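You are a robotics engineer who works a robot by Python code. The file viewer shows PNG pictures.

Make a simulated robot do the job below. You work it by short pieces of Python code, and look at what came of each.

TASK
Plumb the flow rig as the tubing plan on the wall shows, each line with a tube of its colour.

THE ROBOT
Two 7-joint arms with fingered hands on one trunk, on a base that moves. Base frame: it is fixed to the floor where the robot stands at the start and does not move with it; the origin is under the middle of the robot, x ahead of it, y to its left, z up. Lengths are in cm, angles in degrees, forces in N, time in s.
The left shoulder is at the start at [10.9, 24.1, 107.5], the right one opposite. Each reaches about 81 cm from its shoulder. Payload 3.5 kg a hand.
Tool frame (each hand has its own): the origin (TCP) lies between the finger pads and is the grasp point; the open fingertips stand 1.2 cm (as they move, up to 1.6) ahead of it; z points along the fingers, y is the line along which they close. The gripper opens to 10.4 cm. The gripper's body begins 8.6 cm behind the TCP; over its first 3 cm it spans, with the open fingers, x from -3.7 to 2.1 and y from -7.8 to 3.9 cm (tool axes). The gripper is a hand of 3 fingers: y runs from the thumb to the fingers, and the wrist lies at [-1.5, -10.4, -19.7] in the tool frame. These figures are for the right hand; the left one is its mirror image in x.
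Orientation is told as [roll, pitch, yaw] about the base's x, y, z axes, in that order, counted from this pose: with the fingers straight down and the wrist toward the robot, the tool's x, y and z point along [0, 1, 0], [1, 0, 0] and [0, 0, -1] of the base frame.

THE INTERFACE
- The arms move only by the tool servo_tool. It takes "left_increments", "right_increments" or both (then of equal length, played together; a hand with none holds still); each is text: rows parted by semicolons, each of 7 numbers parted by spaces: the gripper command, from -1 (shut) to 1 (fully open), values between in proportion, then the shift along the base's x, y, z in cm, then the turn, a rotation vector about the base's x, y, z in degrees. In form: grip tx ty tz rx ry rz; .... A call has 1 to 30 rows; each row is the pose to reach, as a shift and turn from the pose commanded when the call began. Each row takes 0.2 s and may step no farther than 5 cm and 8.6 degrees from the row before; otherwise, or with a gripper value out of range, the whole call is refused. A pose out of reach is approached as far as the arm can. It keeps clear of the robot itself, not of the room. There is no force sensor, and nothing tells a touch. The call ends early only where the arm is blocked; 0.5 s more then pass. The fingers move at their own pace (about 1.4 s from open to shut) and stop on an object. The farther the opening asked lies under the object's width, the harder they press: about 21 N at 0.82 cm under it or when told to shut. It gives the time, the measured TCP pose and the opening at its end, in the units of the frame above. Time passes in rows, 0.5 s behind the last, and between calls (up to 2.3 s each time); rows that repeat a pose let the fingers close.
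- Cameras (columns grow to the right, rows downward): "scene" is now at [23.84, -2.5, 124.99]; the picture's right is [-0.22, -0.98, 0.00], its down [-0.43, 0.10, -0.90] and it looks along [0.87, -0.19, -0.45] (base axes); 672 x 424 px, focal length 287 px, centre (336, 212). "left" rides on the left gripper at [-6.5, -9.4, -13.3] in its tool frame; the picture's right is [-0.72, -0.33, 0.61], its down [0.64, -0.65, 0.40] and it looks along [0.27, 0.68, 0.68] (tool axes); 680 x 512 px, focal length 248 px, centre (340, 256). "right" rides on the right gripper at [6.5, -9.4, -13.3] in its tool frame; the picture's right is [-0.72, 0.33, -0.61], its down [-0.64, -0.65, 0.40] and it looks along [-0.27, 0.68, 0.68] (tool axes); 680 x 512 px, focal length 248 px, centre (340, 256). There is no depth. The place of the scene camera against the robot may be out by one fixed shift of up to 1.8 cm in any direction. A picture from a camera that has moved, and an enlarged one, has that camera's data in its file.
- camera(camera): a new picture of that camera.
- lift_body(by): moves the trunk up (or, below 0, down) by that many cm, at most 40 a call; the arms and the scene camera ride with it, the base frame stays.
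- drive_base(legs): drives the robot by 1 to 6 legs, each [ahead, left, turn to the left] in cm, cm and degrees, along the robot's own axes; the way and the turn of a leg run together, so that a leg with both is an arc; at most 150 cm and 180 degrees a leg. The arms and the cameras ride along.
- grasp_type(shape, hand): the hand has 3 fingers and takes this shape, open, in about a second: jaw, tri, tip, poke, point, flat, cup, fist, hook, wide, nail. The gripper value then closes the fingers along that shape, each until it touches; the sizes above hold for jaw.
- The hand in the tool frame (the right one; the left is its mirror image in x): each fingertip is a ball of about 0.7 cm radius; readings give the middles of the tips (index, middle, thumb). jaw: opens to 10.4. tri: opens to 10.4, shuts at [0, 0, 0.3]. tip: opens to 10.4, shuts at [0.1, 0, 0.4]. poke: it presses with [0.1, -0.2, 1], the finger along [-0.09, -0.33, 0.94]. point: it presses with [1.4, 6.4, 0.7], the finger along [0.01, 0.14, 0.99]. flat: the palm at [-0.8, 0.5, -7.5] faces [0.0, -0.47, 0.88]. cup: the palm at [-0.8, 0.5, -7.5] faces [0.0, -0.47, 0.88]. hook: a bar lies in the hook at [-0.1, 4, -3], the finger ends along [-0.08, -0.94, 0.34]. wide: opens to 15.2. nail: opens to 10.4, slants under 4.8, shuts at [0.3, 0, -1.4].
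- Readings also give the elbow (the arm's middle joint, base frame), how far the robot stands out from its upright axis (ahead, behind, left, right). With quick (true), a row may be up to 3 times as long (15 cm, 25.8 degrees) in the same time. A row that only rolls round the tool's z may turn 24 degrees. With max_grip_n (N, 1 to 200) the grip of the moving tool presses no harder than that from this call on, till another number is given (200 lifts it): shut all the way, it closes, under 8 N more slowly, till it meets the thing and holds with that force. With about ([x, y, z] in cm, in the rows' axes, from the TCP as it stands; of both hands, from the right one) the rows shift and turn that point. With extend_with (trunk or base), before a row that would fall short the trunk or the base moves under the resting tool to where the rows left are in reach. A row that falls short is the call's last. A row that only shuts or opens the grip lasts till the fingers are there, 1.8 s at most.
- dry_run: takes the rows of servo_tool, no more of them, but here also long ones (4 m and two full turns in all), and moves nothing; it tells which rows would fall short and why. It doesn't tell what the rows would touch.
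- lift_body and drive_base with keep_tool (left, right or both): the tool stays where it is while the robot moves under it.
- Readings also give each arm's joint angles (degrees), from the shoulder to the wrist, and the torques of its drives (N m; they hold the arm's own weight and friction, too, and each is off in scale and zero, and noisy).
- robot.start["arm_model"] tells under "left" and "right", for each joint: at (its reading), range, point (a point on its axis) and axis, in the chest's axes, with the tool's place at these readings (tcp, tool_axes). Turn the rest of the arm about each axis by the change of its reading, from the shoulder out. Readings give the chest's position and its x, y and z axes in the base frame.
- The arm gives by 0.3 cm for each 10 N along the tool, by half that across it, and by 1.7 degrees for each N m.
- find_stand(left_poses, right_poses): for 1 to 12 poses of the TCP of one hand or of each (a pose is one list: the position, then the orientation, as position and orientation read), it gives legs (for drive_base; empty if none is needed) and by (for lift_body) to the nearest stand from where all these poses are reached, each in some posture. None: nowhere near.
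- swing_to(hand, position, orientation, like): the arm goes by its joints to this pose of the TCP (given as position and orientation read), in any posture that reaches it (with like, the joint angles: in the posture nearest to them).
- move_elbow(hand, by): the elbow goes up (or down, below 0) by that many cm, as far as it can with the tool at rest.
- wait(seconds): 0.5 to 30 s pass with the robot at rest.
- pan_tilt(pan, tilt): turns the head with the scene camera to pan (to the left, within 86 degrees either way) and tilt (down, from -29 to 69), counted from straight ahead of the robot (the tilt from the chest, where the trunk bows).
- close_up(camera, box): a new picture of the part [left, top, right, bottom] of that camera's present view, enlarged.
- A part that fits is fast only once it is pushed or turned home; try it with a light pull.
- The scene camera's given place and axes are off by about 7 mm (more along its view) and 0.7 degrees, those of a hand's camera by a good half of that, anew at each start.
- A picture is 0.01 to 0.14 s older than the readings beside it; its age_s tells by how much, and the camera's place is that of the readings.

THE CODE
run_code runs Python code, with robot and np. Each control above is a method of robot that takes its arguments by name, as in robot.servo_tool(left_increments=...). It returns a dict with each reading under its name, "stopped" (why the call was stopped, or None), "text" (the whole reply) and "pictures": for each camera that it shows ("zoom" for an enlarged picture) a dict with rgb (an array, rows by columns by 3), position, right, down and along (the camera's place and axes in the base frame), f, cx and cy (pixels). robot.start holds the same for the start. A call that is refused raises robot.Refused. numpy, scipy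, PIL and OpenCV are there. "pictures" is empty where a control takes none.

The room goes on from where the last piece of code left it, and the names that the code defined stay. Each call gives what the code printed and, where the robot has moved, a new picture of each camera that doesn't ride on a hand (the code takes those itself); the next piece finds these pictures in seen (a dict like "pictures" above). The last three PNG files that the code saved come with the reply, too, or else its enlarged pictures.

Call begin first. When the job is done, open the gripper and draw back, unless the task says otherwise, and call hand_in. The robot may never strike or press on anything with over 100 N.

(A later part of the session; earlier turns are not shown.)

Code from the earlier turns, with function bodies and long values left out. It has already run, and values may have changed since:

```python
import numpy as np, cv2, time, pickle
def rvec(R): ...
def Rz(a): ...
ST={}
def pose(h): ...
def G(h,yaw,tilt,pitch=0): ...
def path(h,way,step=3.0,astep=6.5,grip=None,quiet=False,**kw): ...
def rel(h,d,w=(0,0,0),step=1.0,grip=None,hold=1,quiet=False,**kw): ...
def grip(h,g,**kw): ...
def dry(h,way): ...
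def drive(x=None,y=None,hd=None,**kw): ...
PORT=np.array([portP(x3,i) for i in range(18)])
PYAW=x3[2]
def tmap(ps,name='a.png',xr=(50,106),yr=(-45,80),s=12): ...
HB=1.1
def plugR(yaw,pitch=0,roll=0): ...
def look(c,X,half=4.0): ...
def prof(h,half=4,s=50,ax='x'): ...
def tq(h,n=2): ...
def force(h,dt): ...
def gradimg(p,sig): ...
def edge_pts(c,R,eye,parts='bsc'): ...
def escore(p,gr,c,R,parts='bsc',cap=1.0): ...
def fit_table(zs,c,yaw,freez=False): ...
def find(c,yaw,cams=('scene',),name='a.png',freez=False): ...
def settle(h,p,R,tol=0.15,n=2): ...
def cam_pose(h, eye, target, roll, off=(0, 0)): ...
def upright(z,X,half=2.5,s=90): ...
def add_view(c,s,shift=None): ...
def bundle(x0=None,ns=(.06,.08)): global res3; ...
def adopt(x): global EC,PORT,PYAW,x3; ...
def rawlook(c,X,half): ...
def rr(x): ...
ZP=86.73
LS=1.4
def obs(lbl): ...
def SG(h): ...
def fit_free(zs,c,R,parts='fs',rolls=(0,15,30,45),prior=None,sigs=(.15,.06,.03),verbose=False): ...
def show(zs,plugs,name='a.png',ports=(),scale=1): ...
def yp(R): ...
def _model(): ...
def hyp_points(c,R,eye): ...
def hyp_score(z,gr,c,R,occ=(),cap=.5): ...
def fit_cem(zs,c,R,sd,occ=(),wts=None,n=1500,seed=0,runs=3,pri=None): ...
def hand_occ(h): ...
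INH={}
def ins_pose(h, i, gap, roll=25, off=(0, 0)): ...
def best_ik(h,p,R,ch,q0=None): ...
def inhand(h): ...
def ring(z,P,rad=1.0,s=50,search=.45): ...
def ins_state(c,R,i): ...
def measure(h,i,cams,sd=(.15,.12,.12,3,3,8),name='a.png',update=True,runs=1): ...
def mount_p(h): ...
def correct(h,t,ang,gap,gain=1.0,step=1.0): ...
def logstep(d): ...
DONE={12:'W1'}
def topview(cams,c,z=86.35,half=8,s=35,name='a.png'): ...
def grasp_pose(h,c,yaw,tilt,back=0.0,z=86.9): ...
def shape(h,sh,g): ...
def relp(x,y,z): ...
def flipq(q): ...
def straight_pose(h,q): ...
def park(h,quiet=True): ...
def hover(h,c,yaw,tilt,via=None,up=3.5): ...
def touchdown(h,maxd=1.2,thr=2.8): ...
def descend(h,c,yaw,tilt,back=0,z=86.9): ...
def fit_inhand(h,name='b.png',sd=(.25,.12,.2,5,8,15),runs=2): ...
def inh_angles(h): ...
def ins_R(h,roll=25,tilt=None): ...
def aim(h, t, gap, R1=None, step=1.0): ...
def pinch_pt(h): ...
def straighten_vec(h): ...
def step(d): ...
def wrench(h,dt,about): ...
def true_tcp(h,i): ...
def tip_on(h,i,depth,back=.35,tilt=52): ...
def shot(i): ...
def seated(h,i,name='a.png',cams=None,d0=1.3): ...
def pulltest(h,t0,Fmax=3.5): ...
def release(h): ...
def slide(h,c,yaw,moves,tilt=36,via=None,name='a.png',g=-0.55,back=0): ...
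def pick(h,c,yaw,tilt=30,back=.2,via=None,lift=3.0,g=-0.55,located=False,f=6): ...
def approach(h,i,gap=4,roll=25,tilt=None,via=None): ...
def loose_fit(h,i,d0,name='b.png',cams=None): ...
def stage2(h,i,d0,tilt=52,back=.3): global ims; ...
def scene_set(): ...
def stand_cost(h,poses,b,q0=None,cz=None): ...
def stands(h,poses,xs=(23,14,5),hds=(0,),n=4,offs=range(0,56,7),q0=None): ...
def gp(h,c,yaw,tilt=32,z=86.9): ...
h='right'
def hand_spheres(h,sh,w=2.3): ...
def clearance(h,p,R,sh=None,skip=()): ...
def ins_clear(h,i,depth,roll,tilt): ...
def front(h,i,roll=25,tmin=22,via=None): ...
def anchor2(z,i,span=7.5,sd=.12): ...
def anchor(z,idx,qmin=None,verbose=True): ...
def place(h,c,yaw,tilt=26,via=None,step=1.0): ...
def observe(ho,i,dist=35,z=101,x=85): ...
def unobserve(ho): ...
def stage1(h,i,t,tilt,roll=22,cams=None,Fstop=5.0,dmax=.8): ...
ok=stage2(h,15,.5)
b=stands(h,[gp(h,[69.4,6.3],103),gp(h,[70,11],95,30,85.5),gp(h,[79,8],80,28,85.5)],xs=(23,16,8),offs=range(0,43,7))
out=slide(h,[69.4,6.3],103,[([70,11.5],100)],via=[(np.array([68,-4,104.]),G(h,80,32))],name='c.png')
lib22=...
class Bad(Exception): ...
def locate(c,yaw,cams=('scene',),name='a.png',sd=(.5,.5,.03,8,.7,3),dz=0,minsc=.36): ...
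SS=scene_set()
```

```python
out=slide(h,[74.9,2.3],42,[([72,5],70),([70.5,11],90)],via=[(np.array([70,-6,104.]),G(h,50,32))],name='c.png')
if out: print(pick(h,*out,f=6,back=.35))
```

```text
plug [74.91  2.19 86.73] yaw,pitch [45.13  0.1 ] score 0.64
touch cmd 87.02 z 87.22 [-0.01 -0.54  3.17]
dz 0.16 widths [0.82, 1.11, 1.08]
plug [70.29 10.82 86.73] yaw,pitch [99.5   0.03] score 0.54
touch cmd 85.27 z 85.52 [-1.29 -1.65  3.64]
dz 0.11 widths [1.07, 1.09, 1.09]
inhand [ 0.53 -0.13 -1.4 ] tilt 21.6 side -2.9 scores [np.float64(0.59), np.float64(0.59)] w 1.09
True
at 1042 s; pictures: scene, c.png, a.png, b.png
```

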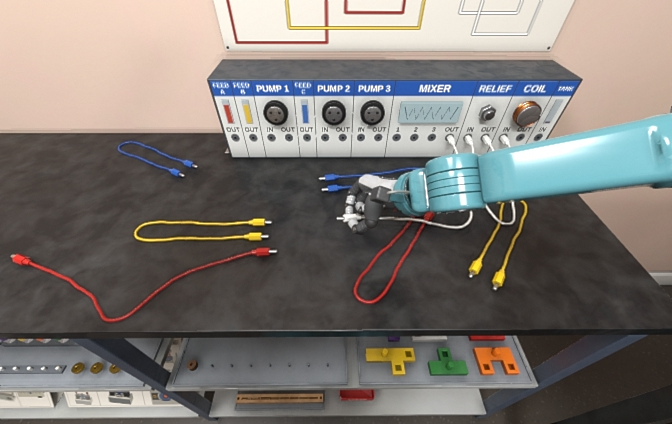

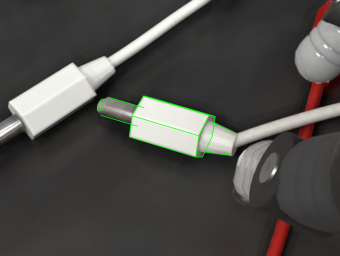

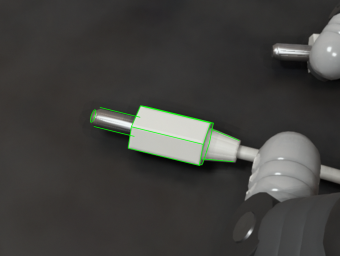

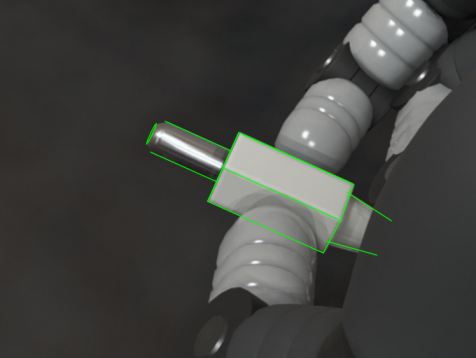

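```python
def carry(h,pts,step=1.3,astep=4,tilt=28):
    way=[grasp_pose(h,p,y,tilt,0,p[2]) for p,y in pts]
    for p,R in way:
        cl=clearance(h,p,R)
        if cl[0]<1: raise Bad('clearance %s at %s'%(cl,p))
    ok=path(h,way,step=step,astep=astep,quiet=True);print('carry',ok,'w',ST[h+'_width']);return ok
grip(h,-1,max_grip_n=12,quiet=True)
carry(h,[((72,8,96),90),((81,0,100),55),((84,-10,100),28)])
r=drive(23,-7,0,keep_tool=h)
carry(h,[((85,-22,100),5),((85,-31,98),-5)])
observe('left',16)
t,tl=front(h,16,roll=22,tmin=20)
```

```text
carry True w 0.93
base [22.88 -6.98 -0.2 ] None
carry True w 0.92
observer [ 84.97 -14.13 105.58] (7.7, 'cam-pump')
q [104.5, 26.6, -111.8, 66.0, -101.7, 73.2, -33.9] w 0.8
tip [-4.21 -0.71  0.55] ang [-16.47  14.73] score 0.31 inhand [ 0.64 -0.15 -1.37] moved [ 0.12  0.02 -0.01 10.15 19.48 43.89]
(np.float64(1.8481247461085777), np.float64(6.484570257797597)) clear (0.43, 'tdip-plug15')
at 1076 s; pictures: scene, a.png
```

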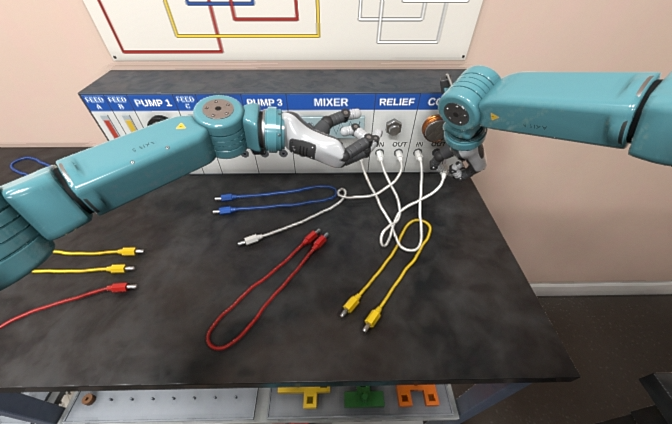

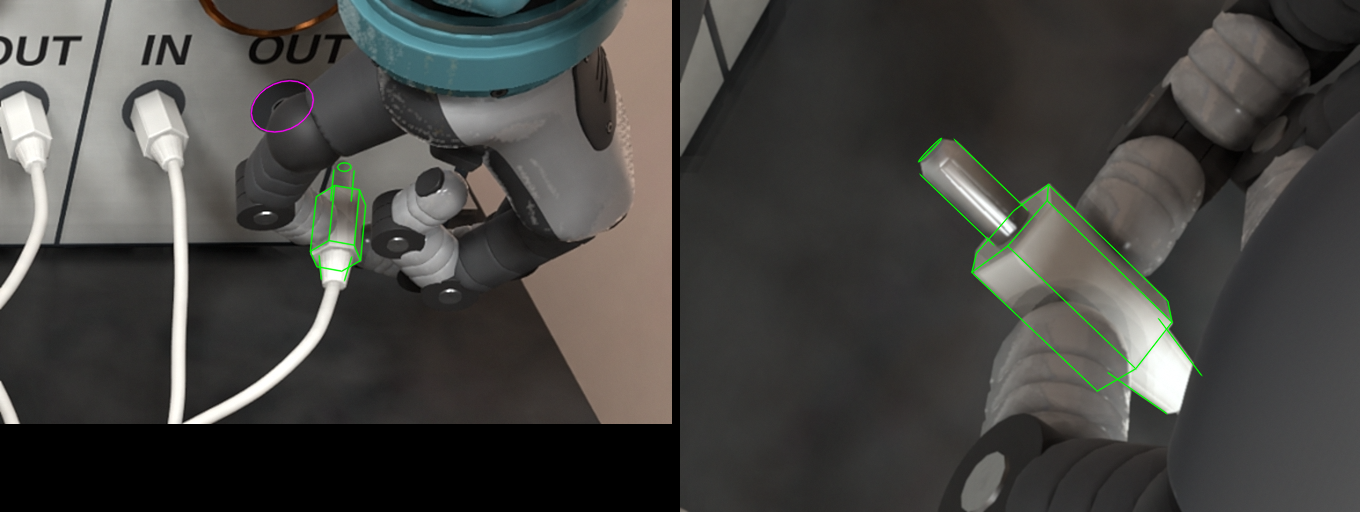

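```python
def regrip(h,c,yaw,tilt=20):
    place(h,c,yaw,tilt)
    return pick(h,c,yaw,f=6,back=.35)
print(regrip(h,[86,-34],-22,15))
grip(h,-1,max_grip_n=14,quiet=True)
t,tl=front(h,16,roll=22,tmin=20)
```

```text
w 0.8
touch cmd 85.53 z 85.47 [0.68 0.74 2.68]
plug [ 85.77 -34.07  86.74] yaw,pitch [-73.14   0.02] score 0.50
right p [ 83.15 -32.9   88.66] w 2.45 q [ 104.   14. -123.   71. -104.   97.    6.] elb [ 60. -36. 117.]
['right hand out of reach, approached as far as the arm can: row 2 (row 2: the arm would meet the other arm; short by 0.5 cm and 7.0 degrees)', "right joints allow a turn about the tool's z of: [0.0, -100.0]"]
  err 3.03 cm 44.8 deg
touch cmd 87.31 z 87.60 [-0.24 -0.02  0.08]
dz 2.19 widths [0.01, 0.01, 0.01]
inhand [ 0.6  -0.22 -1.18] tilt 30.1 side -2.7 scores [np.float64(0.07), np.float64(0.07)] w 0.01
False
q [106.6, 29.2, -115.7, 75.2, -108.9, 69.4, -19.9] w 0.01
tip [-4.06  0.28 -0.59] ang [  5.67 -13.64] score 0.10 inhand [ 0.64 -0.33 -1.11] moved [  0.07   0.1   -0.04  -0.73 -14.85   5.04]
(np.float64(45.00148543793067), np.float64(-2.90532011306944)) clear (0.25, 'tdip-plug15')
at 1117 s; pictures: scene, b.png, a.png
```

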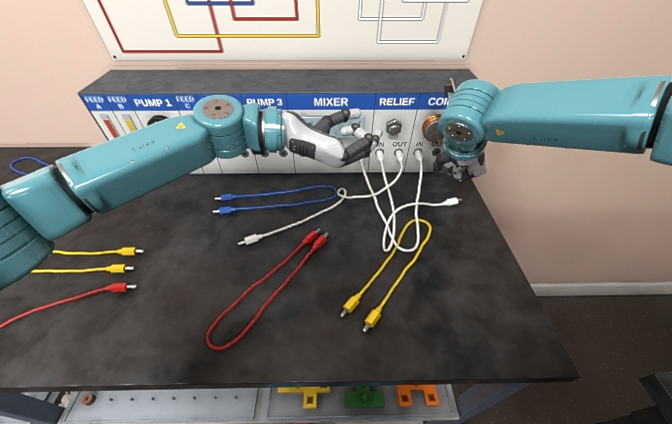

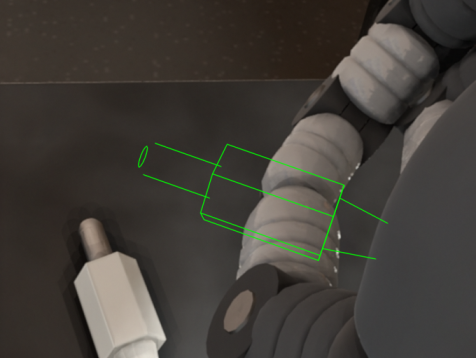

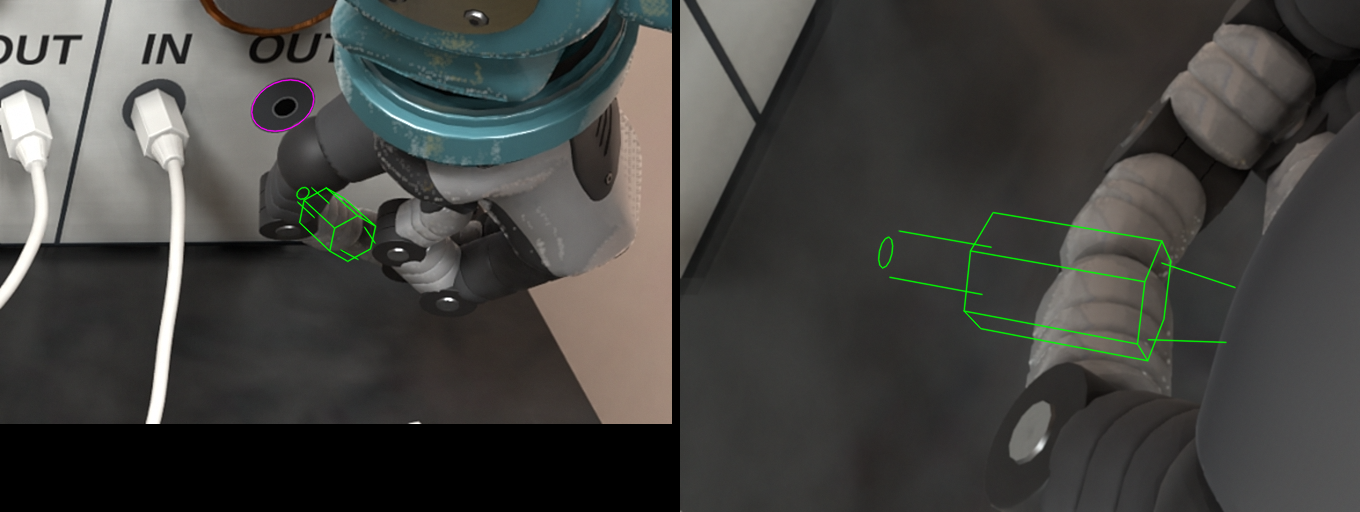

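```python
lib23=r'''
def need(ok,msg):
    if not ok: raise Bad(msg)
def chk(h,p,R,m=.8):
    cl=clearance(h,p,R);need(cl[0]>m,'clearance %s'%(cl,))
def hover(h,c,yaw,tilt,via=None,up=3.5):
    p,R=grasp_pose(h,c,yaw,tilt);a=Rz(yaw)[:,0];P=p-4*a+[0,0,up];way=list(via or []);q=pose(h)[0];chk(h,P,R)
    if np.linalg.norm((q-P)[:2])>6: way.append((np.array([P[0],P[1],max(P[2]+4,min(q[2],P[2]+8))]),R));chk(h,*way[-1])
    path(h,way+[(P,R)],quiet=True);need(np.linalg.norm(pose(h)[0]-P)<1 and np.linalg.norm(rvec(pose(h)[1]@R.T))<3,'hover short');return True
def descend(h,c,yaw,tilt,back=0,z=86.9):
    p,R=grasp_pose(h,c,yaw,tilt,back,z);chk(h,p,R);chk(h,p+[0,0,2.5],R)
    path(h,[(p+[0,0,2.5],R)],step=1.5,quiet=True);need(np.linalg.norm(pose(h)[0]-p-[0,0,2.5])<1 and np.linalg.norm(rvec(pose(h)[1]@R.T))<3,'descend short')
    settle(h,p+[0,0,2.5],R,n=1);r=rel(h,p+[0,0,.55]-pose(h)[0],step=.7,quiet=True);need(np.linalg.norm(pose(h)[0]-p-[0,0,.55])<.7,'descend short 2');settle(h,p+[0,0,.55],R,n=1)
    return touchdown(h,1.3,3.2)-p[2]
def slide(h,c,yaw,moves,tilt=36,via=None,name='a.png',g=-0.55,back=0,dyaw=0):
    shape(h,'tip',g);hover(h,c,yaw+dyaw,tilt,via)
    c,yaw=locate(c,yaw,(h,),name);yaw+=dyaw
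    dz=descend(h,c,yaw,tilt,back)
    grip(h,-1,max_grip_n=3,quiet=True);rel(h,[0,0,.12],quiet=True);w=[ST[h+'_width']]
    for c2,y2 in moves:
        chk(h,*grasp_pose(h,c2,y2,tilt))
        d=np.array([c2[0]-c[0],c2[1]-c[1],0]);n=max(1,int(np.ceil(max(np.linalg.norm(d)/10,abs(y2-yaw)/60))))
        for k in range(n): rel(h,d/n,[0,0,(y2-yaw)/n],step=.6,quiet=True);w.append(ST[h+'_width'])
        c,yaw=np.array([c2[0],c2[1],ZP]),y2
    print('dz %.2f widths'%dz,w)
    grip(h,-0.55,quiet=True,max_grip_n=200);rel(h,[0,0,2.5],quiet=True)
    return c,yaw
_pick=pick
def pick(h,*a,**k):
    k.setdefault('f',6);k.setdefault('back',.35);need(_pick(h,*a,**k),'no grip');return True
'''
open('lib23.py','w').write(lib23);exec(lib23)
rel(h,[-4,-2,5],grip=-.5,quiet=True);unobserve('left')
out=slide(h,[85.8,-34.1],-73,[([79,-34],-45)],tilt=48,dyaw=28,g=-.45,name='c.png')
hover(h,out[0],-55,30);c,yaw=locate(out[0],-65,(h,),sd=(.7,.7,.03,12,.7,3))
```

```text
plug [ 85.78 -33.96  86.73] yaw,pitch [-73.89   0.06] score 0.54
touch cmd 87.01 z 87.23 [ 0.85 -0.08  4.85]
dz 0.22 widths [1.26, 1.27]
plug [ 78.7  -33.33  86.73] yaw,pitch [-105.72    0.39] score 0.51
at 1152 s; pictures: scene, c.png, a.png
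```

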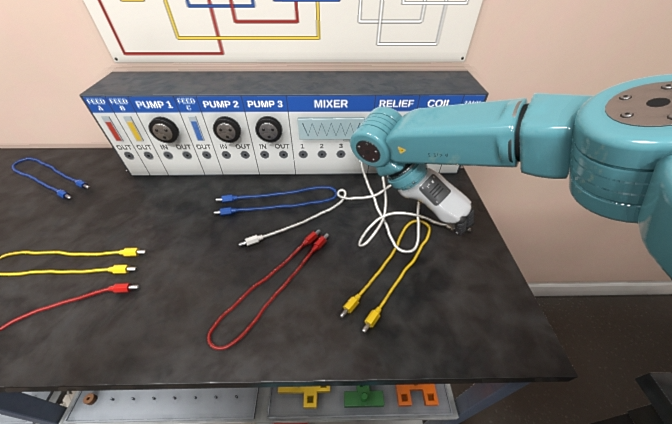

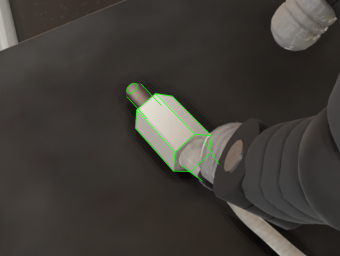

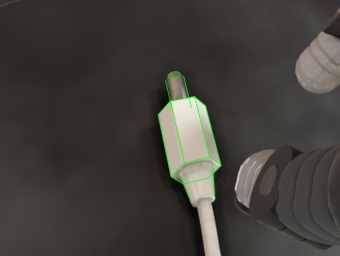

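```python
for yw in(-60,-70):
    p,R=grasp_pose(h,c,yw,42);print(clearance(h,p,R),dry(h,[(p+[0,2,4],R),(p,R),grasp_pose(h,[66,-36],yw,42),grasp_pose(h,[80,-35.5],-10,42)]).split('\n')[0])
r=drive(20,2,0)
out=slide(h,c,yaw,[([71,-35.5],-62),([64,-36],-50),([70,-36],-15),([83,-35],-5)],tilt=42,dyaw=40,g=-.36,name='c.png')
rel(h,[-3,-2,12],step=2,quiet=True);park(h);SS=scene_set();tmap(SS,'b.png',xr=(50,100),yr=(-42,20),s=12)
```

```text
(7.71, 'cam-relief') every row is in reach
(6.31, 'cam-coil') every row is in reach
base [20.43  2.03 -0.1 ] None
plug [ 78.79 -33.42  86.73] yaw,pitch [-105.89    0.18] score 0.58
touch cmd 87.04 z 87.33 [-1.09  0.82  6.66]
dz 0.30 widths [1.24, 1.29, 1.27, 1.27, 1.28, 1.15]
at 1186 s; pictures: scene, c.png, b.png
```

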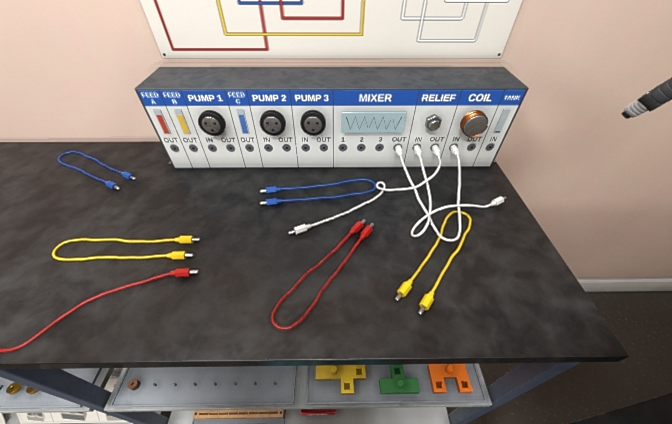

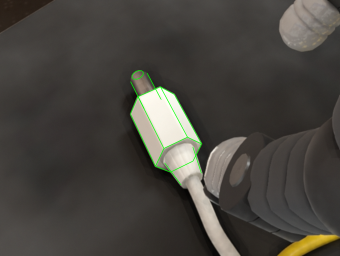

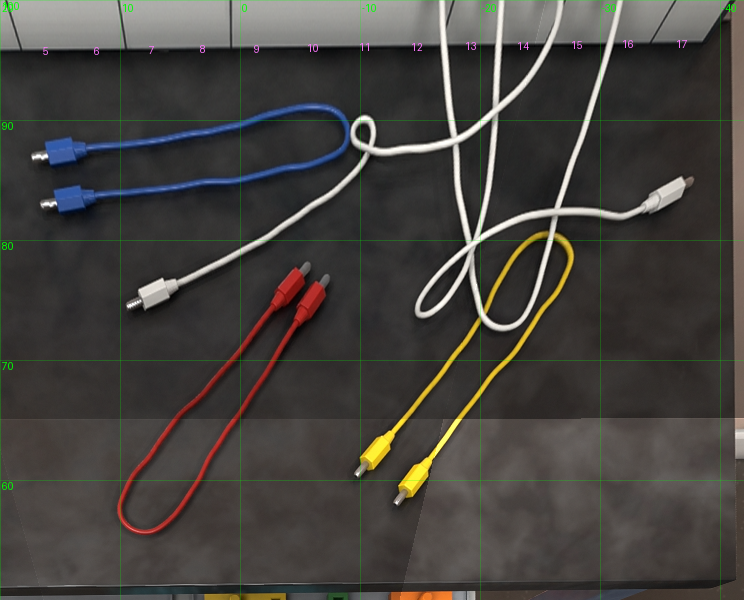

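```python
r=drive(23,-3,0)
shape(h,'nail',-.55);print(clearance(h,*grasp_pose(h,[83.8,-35.7],-60,30,.35)))
pick(h,[83.8,-35.7],-60,via=[(np.array([78,-33,103.]),G(h,-30,30))],lift=2)
grip(h,-1,max_grip_n=15,quiet=True)
def approach(h,i,gap=4,roll=22,tilt=None,via=None):
    R=ins_R(h,roll,tilt);cin,Rin=INH[h];A=Rz(PYAW)[:,0]
    p=PORT[i]-A*gap-R@(cin+Rin[:,0]*(HB+LS));R0=G(h,0,inh_angles(h)[0]+2);P=np.array([.32*SG(h),-.22,-1.43])
    way=list(via or [])+[(p+R@P-R0@P+[-3,-SG(h)*1.5,.5],R0),(p,R)]
    for w in way: chk(h,*w,.3)
    ok=path(h,way,step=1.2,astep=3.5,quiet=True);need(np.linalg.norm(pose(h)[0]-p)<1,'approach short')
    settle(h,p,R,n=1);print('q',ST[h+'_joint angles'],'w',ST[h+'_width']);return True
t,tl=front(h,16,roll=22,tmin=20)
```

```text
base [22.82 -3.03  0.1 ] None
(0.43, 'cam-coil')
plug [ 83.87 -35.44  86.74] yaw,pitch [-61.25   0.02] score 0.63
Traceback (most recent call last):
  File "code113", line 4, in <module>
    pick(h,[83.8,-35.7],-60,via=[(np.array([78,-33,103.]),G(h,-30,30))],lift=2)
    ~~~~^^^^^^^^^^^^^^^^^^^^^^^^^^^^^^^^^^^^^^^^^^^^^^^^^^^^^^^^^^^^^^^^^^^^^^^
Bad: clearance (0.23, 'cam-coil')
at 1196 s; pictures: scene, a.png
```

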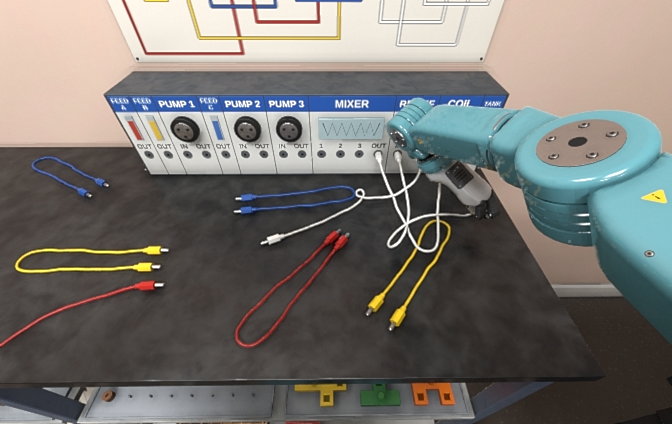

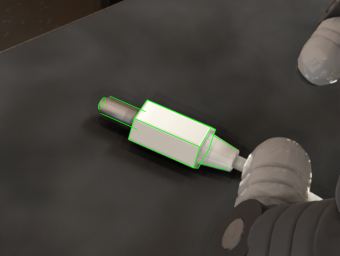

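```python
print(clearance(h,*grasp_pose(h,[83.87,-35.44],-51,32,.35)))
pick(h,np.array([83.87,-35.44,ZP]),-51,tilt=32,located=True,lift=2)
grip(h,-1,max_grip_n=15,quiet=True)
def approach(h,i,gap=4,roll=22,tilt=None,via=None):
    R=ins_R(h,roll,tilt);cin,Rin=INH[h];A=Rz(PYAW)[:,0]
    p=PORT[i]-A*gap-R@(cin+Rin[:,0]*(HB+LS));R0=G(h,0,inh_angles(h)[0]+2);P=np.array([.32*SG(h),-.22,-1.43])
    way=list(via or [])+[(p+R@P-R0@P+[-3,-SG(h)*1.5,.5],R0),(p,R)]
    for w in way: chk(h,*w,.3)
    ok=path(h,way,step=1.2,astep=3.5,quiet=True);need(np.linalg.norm(pose(h)[0]-p)<1,'approach short')
    settle(h,p,R,n=1);print('q',ST[h+'_joint angles'],'w',ST[h+'_width']);return True
t,tl=front(h,16,roll=22,tmin=20,via=[(pose(h)[0]+[-1,0,1],G(h,-15,30))])
```

```text
(1.77, 'cam-coil')
touch cmd 85.15 z 85.48 [-0.69 -0.92  6.17]
dz 0.05 widths [1.17, 1.13, 1.04]
inhand [ 0.48 -0.19 -1.08] tilt 27.6 side 2.8 scores [np.float64(0.49), np.float64(0.49)] w 1.04
q [104.9, 35.5, -115.2, 75.0, -110.1, 63.6, -30.3] w 0.79
tip [-4.02 -0.21  0.35] ang [-7.07 11.39] score 0.46 inhand [ 0.56 -0.17 -0.95] moved [ 0.13 -0.06 -0.05  8.72  9.97 12.17]
(np.float64(14.500216731707892), np.float64(5.034915500158901)) clear (0.38, 'tpp-coil')
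at 1216 s; pictures: scene, b.png, a.png
```

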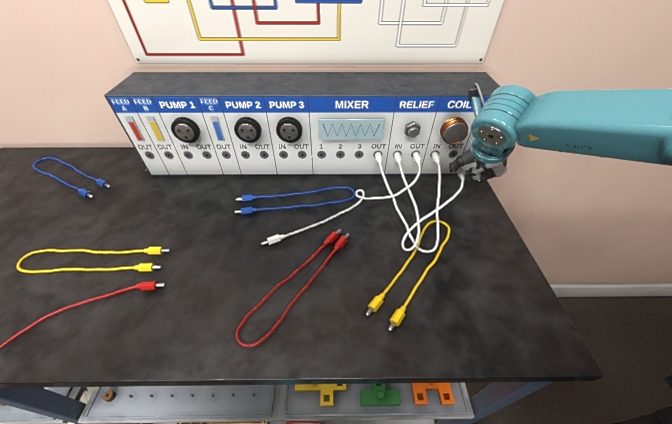

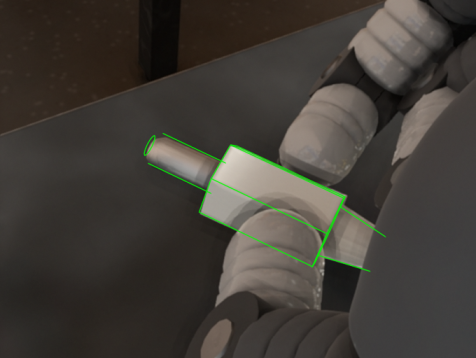

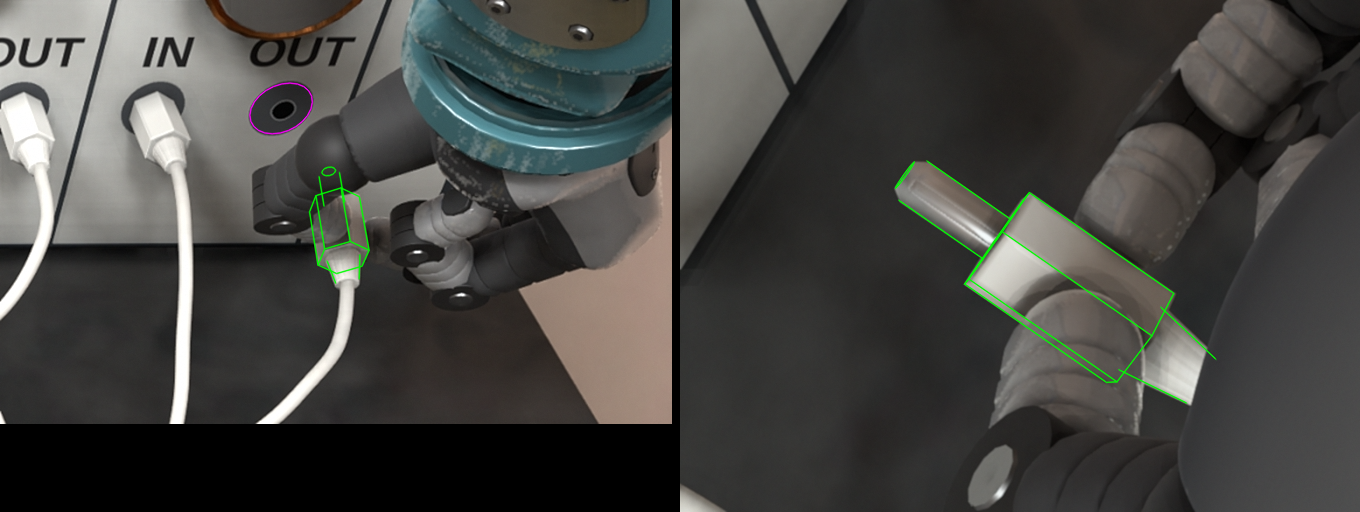

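```python
observe('left',16)
C3=('scene','left',h)
t,ang=measure(h,16,C3,name='b.png');print(ins_clear(h,16,.6,22,22))
d=stage1(h,16,t,22,roll=22,cams=C3)
```

```text
observer [ 84.97 -14.13 105.58] (7.7, 'cam-pump')
tip [-4.04 -0.1   0.47] ang [-7.96 13.34] score 0.41 inhand [ 0.51 -0.22 -0.97] moved [-0.06  0.03 -0.04  1.7   1.1  -0.43]
(0.41, 'tdip-plug15')
tip [-1.66  0.   -0.11] ang [-3.91  8.37] score 0.42 inhand [ 0.53 -0.19 -0.96] moved [ 0.02 -0.02  0.02 -0.12 -0.05 -2.98]
tip [-0.51  0.02  0.05] ang [-3.77  8.53] score 0.33 inhand [ 0.53 -0.2  -0.97] moved [ 0.    0.02 -0.    0.19 -0.12 -0.61]
0.05:[-0.1 -0.2  0.2] 0.20:[-0.1 -0.  -0.4] 0.33:[-1.4 -0.2 -0.3] 0.38:[-1.3 -0.8 -2.3] 0.43:[-3.  -0.7 -4. ] 0.60:[-2.5 -0.1 -2.3] 0.77:[-3.2  0.2 -1.6] 0.94:[-5.2  1.2 -0.9]
tip [ 0.7  -0.06 -0.19] ang [-1.73 -2.07] score 0.29 inhand [ 0.45 -0.2  -0.93] moved [ 0.01 -0.02  0.   -2.39  1.26  3.49]
(np.float64(23.340209091432158), np.float64(7.122679365217805)) 0.67
at 1240 s; pictures: scene, b.png, a.png
```

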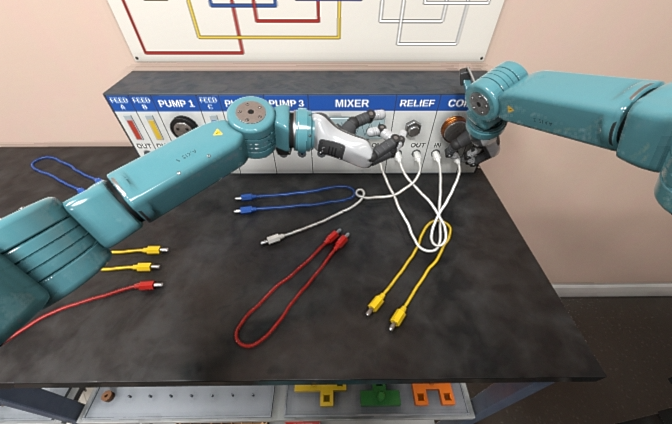

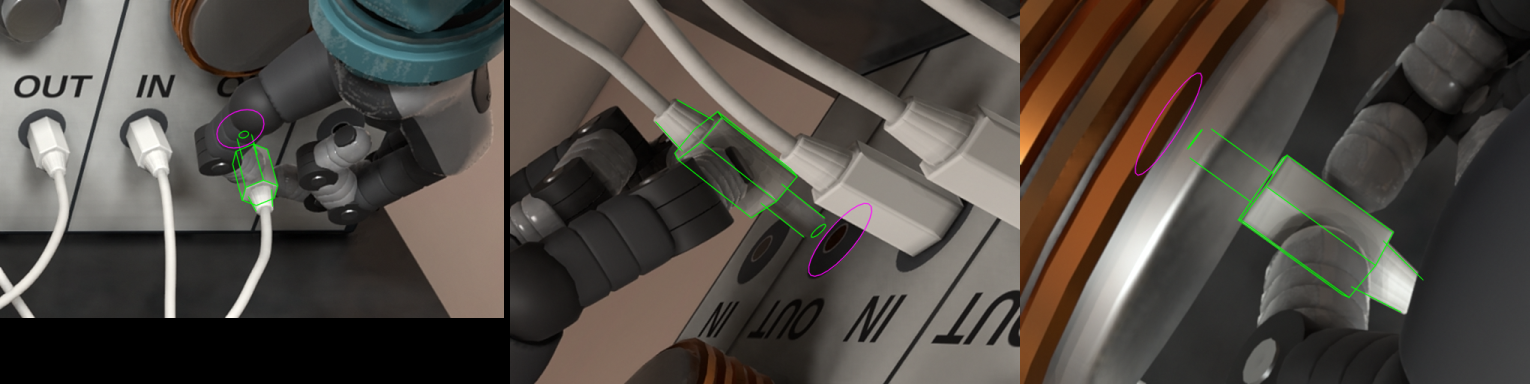

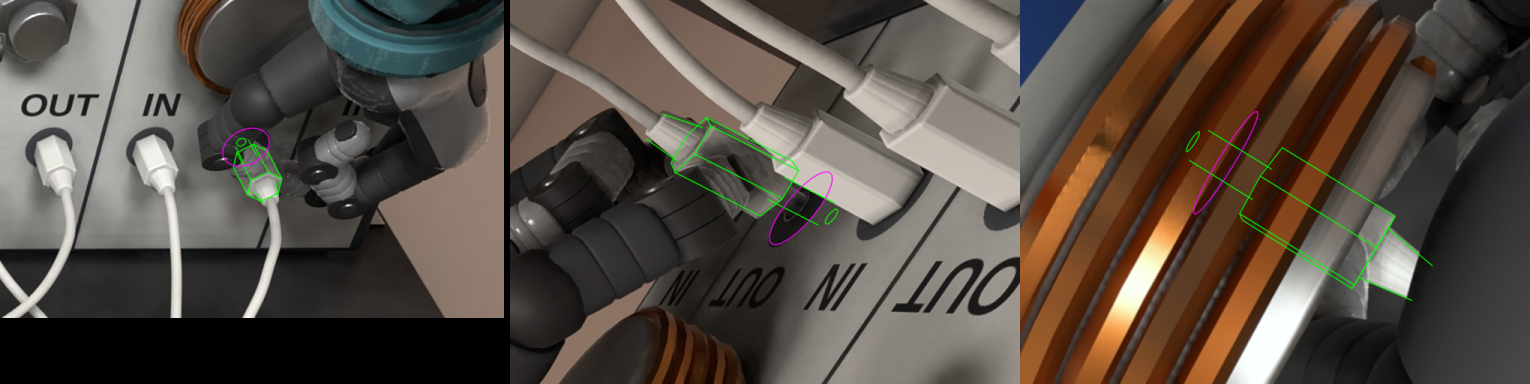

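```python
h='right'
release(h); unobserve('left'); ok=stage2(h,16,.7)
print(ok)
if ok: DONE[16]='W2'
print(DONE)
```

```text
loose: depth 0.64 [-0.03  0.  ] [-1.84  0.92] score 0.47
off [ 0.09 -0.14 -0.03] [1158, 0.166]
[-1.7 -3.2 -1.1] w0.85 0.81:[-5.  -1.8 -0.5] 0.98:[-6.6 -2.4 -1.5] 1.15:[-8.7 -2.  -1. ] 1.32:[-10.7  -1.9  -1.2] 1.49:[-9.  -1.6 -1.5] 1.66:[-9.5 -1.2 -1.8] 1.83:[-12.6  -0.5  -0.3] 2.00:[-16.8   0.4   0.6] w 0.88
pull [np.float64(-4.5), np.float64(-1.5), np.float64(-1.5), np.float64(2.5), np.float64(5.6)] back 1.17
port 16 depth 1.33 [-0.03  0.04] [-0.17  0.72] score 0.38 [[1218, 0.201]]
held True
True
{12: 'W1', 13: 'W2', 14: 'W3', 15: 'W1', 16: 'W2'}
at 1291 s; pictures: scene, b.png, c.png, a.png
```

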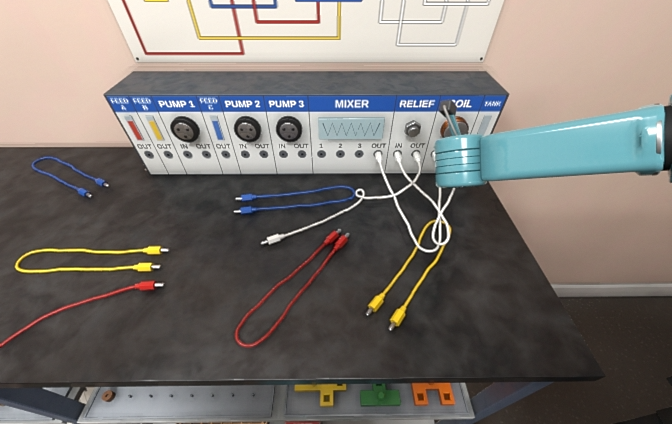

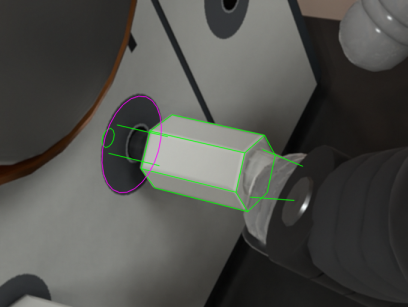

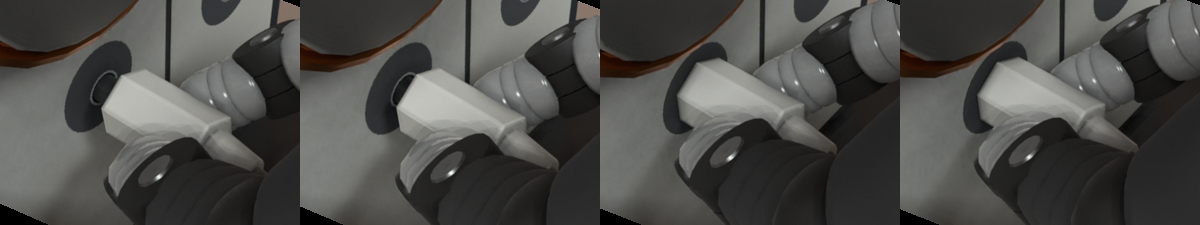

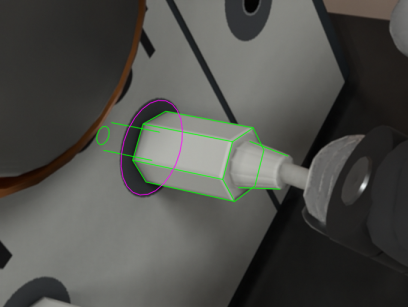

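```python
import inspect,glob,os,re
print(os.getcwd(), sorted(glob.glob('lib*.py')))
def src(name):
    # last definition in lib files
    files=sorted(glob.glob('lib*.py'),key=lambda s:int(re.findall(r'\d+',s)[0]) if re.findall(r'\d+',s) else 0)
    out=None
    for f in files:
        t=open(f).read()
        for m in re.finditer(r'^def '+name+r'\(.*?(?=^\S|\Z)',t,flags=re.S|re.M):
            pass
        L=t.split('\n')
        for k,l in enumerate(L):
            if l.startswith('def '+name+'('):
                e=k+1
                while e<len(L) and (L[e].startswith(' ') or L[e]==''): e+=1
                out=(f,'\n'.join(L[k:e]))
    return out
for n in ['pose','G','gp','go','path','rel','grip','shape','dry','drive','swing','park','stands','hover','descend','touchdown','slide','pick','place','carry']:
    s=src(n)
    print('#',n, s[0] if s else None); print(s[1] if s else '')
```

```text
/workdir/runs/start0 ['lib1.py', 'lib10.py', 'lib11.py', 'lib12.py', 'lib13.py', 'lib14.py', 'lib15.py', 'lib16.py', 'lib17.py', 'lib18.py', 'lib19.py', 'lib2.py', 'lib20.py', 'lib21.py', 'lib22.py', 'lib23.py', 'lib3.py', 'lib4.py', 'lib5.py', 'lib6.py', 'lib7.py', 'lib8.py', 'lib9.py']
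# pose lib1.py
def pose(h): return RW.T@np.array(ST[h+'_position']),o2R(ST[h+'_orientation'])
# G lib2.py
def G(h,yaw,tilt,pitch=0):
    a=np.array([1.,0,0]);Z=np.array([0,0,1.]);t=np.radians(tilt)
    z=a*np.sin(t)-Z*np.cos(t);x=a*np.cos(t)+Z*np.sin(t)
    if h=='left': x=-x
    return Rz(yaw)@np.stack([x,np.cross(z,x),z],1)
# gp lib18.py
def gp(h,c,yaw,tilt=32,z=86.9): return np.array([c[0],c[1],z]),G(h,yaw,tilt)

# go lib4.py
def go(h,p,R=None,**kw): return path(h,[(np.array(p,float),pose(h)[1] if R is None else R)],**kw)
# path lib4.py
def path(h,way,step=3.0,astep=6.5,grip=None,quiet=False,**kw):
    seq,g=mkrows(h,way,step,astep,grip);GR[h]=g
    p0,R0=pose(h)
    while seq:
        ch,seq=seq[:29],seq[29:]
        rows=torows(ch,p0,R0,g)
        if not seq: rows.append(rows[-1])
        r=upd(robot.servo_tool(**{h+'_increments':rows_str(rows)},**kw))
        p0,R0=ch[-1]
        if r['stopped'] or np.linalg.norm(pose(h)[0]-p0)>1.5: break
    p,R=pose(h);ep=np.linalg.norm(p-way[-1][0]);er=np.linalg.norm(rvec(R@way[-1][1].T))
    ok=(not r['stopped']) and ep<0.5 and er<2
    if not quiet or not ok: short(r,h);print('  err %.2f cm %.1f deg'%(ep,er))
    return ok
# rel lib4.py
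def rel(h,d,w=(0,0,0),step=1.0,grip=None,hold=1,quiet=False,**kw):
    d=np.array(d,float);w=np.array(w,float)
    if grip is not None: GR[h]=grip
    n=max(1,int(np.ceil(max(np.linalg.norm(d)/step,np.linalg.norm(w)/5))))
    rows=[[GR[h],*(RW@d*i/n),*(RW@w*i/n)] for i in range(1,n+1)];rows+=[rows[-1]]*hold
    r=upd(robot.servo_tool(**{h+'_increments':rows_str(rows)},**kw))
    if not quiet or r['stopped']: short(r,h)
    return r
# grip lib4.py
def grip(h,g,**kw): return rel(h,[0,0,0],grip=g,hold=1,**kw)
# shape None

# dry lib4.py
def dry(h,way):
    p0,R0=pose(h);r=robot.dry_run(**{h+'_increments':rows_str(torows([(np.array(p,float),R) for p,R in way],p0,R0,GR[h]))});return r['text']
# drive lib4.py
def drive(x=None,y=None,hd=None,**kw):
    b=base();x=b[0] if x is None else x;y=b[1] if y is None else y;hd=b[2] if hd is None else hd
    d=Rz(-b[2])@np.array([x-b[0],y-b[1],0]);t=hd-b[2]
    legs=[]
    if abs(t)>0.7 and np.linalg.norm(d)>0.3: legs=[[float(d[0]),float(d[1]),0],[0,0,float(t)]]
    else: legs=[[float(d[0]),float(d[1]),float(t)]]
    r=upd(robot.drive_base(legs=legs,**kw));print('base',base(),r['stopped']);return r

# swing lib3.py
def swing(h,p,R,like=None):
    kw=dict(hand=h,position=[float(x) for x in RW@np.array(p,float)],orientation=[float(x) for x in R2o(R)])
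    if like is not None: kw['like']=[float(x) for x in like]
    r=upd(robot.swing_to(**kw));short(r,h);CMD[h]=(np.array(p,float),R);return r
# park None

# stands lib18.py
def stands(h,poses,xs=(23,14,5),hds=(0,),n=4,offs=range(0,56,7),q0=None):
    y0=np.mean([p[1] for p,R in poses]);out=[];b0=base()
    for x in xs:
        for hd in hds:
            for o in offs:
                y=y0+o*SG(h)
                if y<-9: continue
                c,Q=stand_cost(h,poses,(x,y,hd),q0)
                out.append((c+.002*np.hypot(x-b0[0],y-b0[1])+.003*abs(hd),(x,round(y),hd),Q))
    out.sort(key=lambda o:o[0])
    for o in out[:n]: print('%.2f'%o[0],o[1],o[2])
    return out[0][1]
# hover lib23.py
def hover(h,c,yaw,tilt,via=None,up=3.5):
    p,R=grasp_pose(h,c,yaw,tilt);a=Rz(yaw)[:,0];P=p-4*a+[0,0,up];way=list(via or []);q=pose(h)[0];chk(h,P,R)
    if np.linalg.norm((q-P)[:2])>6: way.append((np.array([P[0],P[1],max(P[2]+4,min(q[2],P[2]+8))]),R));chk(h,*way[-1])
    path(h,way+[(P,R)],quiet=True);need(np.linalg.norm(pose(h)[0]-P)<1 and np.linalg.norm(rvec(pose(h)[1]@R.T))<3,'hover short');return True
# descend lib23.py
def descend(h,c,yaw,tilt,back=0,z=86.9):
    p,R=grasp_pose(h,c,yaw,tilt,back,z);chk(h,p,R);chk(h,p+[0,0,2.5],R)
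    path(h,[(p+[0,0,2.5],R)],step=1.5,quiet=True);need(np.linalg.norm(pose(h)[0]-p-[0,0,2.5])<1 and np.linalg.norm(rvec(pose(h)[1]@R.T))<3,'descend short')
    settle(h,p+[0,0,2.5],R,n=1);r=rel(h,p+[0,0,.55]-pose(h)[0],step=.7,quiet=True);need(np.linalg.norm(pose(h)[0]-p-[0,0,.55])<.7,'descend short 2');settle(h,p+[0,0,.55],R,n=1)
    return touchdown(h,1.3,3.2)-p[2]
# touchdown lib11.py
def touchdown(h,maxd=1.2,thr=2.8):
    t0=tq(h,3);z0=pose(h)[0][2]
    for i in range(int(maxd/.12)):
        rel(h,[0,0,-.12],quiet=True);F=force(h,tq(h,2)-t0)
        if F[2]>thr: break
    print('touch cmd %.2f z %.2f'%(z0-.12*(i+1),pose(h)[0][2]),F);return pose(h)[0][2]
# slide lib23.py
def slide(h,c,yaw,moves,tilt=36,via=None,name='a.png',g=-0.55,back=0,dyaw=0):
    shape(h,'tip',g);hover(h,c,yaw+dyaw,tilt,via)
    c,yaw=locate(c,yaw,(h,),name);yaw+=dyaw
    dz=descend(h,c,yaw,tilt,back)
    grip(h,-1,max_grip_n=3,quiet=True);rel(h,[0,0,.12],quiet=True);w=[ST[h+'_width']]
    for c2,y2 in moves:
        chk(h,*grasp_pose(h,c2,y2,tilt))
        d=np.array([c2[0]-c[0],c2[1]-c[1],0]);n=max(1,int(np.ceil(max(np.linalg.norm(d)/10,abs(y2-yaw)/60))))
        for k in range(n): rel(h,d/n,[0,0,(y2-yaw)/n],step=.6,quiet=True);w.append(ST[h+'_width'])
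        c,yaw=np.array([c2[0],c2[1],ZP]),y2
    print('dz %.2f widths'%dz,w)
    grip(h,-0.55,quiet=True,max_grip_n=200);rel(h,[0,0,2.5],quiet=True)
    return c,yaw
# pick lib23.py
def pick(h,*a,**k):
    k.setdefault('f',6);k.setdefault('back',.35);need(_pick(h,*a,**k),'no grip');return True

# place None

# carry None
at 1291 s; pictures: none, as the robot has not moved
```

```python
for n in ['observe','unobserve','front','measure','ins_clear','stage1','release','stage2','seated','locate','fit_inhand','inh_angles','clearance','chk']:
    s=src(n)
    print('#',n, s[0] if s else None); print(s[1] if s else '')
```

```text
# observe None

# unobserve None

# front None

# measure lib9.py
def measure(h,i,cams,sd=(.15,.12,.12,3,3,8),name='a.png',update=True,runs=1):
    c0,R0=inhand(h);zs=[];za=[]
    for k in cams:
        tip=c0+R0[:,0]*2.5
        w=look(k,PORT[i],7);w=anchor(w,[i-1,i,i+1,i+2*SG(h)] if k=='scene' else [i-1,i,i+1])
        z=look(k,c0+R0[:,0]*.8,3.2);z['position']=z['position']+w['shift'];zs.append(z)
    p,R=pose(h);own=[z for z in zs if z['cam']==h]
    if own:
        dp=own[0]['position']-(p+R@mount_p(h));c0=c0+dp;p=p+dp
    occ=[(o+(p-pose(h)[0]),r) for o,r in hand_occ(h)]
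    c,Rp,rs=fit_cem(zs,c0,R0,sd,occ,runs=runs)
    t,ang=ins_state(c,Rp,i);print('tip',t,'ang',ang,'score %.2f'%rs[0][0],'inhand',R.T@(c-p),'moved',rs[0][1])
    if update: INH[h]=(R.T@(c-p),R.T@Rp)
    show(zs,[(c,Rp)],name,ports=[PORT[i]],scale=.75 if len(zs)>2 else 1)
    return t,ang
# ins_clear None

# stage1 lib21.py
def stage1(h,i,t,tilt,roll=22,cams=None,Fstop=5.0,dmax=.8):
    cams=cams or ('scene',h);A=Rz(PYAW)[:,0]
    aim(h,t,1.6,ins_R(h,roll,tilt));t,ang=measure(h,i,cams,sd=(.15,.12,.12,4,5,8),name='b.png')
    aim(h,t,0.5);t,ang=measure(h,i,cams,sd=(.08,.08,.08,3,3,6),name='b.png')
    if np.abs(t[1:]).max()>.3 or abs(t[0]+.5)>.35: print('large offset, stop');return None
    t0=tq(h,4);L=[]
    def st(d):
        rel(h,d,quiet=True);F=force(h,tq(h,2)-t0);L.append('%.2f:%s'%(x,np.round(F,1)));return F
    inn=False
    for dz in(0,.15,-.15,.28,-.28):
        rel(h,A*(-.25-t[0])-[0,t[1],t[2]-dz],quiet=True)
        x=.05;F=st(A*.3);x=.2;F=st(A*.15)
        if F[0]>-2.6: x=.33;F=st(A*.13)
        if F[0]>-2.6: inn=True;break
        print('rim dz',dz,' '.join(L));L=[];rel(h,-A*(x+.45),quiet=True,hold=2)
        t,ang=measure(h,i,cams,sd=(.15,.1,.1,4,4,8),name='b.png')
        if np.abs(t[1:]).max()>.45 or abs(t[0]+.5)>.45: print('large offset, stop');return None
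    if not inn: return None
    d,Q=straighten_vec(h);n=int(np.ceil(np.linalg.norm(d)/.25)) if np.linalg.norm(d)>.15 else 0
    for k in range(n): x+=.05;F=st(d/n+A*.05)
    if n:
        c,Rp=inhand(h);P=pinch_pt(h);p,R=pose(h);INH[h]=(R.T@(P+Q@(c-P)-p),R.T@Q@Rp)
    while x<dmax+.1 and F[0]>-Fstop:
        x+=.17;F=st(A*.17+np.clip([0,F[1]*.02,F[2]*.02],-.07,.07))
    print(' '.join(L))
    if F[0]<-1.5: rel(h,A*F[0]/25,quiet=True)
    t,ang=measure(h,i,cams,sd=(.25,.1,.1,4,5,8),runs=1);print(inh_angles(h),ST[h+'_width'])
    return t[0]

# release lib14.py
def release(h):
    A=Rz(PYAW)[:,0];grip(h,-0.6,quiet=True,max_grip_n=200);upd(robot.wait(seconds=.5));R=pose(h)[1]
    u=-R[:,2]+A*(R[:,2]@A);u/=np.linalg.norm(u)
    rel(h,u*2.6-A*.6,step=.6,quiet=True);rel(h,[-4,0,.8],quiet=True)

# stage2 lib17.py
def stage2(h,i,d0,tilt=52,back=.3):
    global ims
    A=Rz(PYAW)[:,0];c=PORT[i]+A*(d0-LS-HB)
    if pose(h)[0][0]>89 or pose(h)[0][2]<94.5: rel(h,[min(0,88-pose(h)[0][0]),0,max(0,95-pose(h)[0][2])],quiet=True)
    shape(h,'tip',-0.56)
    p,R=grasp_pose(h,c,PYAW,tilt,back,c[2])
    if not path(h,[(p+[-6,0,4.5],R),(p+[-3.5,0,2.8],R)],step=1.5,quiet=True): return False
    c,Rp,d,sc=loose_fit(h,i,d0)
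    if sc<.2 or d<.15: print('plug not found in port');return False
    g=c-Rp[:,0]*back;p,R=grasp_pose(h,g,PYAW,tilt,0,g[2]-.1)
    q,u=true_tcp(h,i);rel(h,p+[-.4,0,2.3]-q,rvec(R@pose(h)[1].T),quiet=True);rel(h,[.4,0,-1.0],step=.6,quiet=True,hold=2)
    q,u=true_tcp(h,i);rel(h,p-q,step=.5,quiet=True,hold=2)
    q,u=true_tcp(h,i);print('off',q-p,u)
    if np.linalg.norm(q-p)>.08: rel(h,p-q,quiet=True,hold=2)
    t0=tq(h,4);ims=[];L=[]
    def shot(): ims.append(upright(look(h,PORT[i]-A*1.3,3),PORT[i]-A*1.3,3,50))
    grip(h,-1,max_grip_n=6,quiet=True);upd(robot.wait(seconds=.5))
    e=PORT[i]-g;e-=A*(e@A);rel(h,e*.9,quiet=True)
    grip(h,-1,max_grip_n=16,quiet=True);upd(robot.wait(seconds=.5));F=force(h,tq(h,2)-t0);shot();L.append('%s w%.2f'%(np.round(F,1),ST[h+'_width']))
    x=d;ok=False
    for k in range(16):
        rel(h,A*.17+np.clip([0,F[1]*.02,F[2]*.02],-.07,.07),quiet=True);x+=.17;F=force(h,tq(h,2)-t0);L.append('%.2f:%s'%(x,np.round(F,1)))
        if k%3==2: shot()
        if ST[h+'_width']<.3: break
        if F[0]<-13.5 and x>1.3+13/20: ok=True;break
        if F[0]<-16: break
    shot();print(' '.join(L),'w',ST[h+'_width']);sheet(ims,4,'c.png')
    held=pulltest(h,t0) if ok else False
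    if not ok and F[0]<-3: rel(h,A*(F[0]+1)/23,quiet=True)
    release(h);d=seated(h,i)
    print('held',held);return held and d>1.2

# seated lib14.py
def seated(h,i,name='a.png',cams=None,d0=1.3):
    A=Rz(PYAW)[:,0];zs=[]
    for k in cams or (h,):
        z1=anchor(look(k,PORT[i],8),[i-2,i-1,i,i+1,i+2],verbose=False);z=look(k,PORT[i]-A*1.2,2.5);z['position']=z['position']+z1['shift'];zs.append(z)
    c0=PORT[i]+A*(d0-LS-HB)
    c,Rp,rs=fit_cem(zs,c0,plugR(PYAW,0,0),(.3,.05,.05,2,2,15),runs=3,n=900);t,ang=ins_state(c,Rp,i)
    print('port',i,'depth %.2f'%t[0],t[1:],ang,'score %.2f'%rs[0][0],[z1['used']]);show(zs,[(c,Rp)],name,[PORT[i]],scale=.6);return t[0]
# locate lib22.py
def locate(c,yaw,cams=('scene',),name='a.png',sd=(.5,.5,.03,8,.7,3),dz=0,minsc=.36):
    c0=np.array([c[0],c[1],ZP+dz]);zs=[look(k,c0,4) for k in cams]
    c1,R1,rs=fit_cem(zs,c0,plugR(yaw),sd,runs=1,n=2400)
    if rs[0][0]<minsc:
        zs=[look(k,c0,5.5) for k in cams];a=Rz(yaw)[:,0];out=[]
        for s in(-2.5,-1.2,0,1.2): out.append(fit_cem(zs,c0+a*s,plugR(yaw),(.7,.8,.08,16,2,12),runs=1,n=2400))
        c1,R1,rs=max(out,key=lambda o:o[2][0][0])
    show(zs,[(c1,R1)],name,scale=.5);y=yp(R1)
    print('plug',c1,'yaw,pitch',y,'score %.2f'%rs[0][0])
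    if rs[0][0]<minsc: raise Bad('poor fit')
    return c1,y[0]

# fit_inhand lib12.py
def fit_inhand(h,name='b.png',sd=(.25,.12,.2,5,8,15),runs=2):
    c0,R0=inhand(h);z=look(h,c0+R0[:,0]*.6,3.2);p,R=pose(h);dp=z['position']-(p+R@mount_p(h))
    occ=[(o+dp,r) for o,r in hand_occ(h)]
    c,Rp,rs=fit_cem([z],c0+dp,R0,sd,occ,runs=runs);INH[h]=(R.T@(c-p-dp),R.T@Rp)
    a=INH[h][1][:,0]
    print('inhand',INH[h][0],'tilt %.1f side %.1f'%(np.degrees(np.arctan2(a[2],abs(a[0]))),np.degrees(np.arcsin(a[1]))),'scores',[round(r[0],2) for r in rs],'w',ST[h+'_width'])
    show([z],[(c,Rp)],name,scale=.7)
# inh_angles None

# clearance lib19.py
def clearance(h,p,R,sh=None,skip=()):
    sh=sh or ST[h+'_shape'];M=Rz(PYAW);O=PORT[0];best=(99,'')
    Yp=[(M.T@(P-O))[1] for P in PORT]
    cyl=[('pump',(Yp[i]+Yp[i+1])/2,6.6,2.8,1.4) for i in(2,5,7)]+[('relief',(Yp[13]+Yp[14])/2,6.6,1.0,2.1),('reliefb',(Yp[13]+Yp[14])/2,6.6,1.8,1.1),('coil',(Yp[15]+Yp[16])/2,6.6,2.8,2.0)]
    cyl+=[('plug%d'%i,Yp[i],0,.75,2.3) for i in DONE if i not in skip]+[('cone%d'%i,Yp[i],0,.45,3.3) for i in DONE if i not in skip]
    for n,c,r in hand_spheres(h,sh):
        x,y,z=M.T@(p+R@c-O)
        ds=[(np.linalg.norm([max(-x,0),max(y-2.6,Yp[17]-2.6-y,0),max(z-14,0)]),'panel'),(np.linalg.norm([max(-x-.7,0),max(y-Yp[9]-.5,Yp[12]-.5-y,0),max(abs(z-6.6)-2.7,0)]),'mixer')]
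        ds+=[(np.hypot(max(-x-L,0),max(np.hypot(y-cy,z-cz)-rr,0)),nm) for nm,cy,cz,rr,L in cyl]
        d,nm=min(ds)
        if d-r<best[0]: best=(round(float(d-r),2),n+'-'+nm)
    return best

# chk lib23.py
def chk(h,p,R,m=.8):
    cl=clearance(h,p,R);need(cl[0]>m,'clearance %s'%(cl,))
at 1291 s; pictures: none, as the robot has not moved
```

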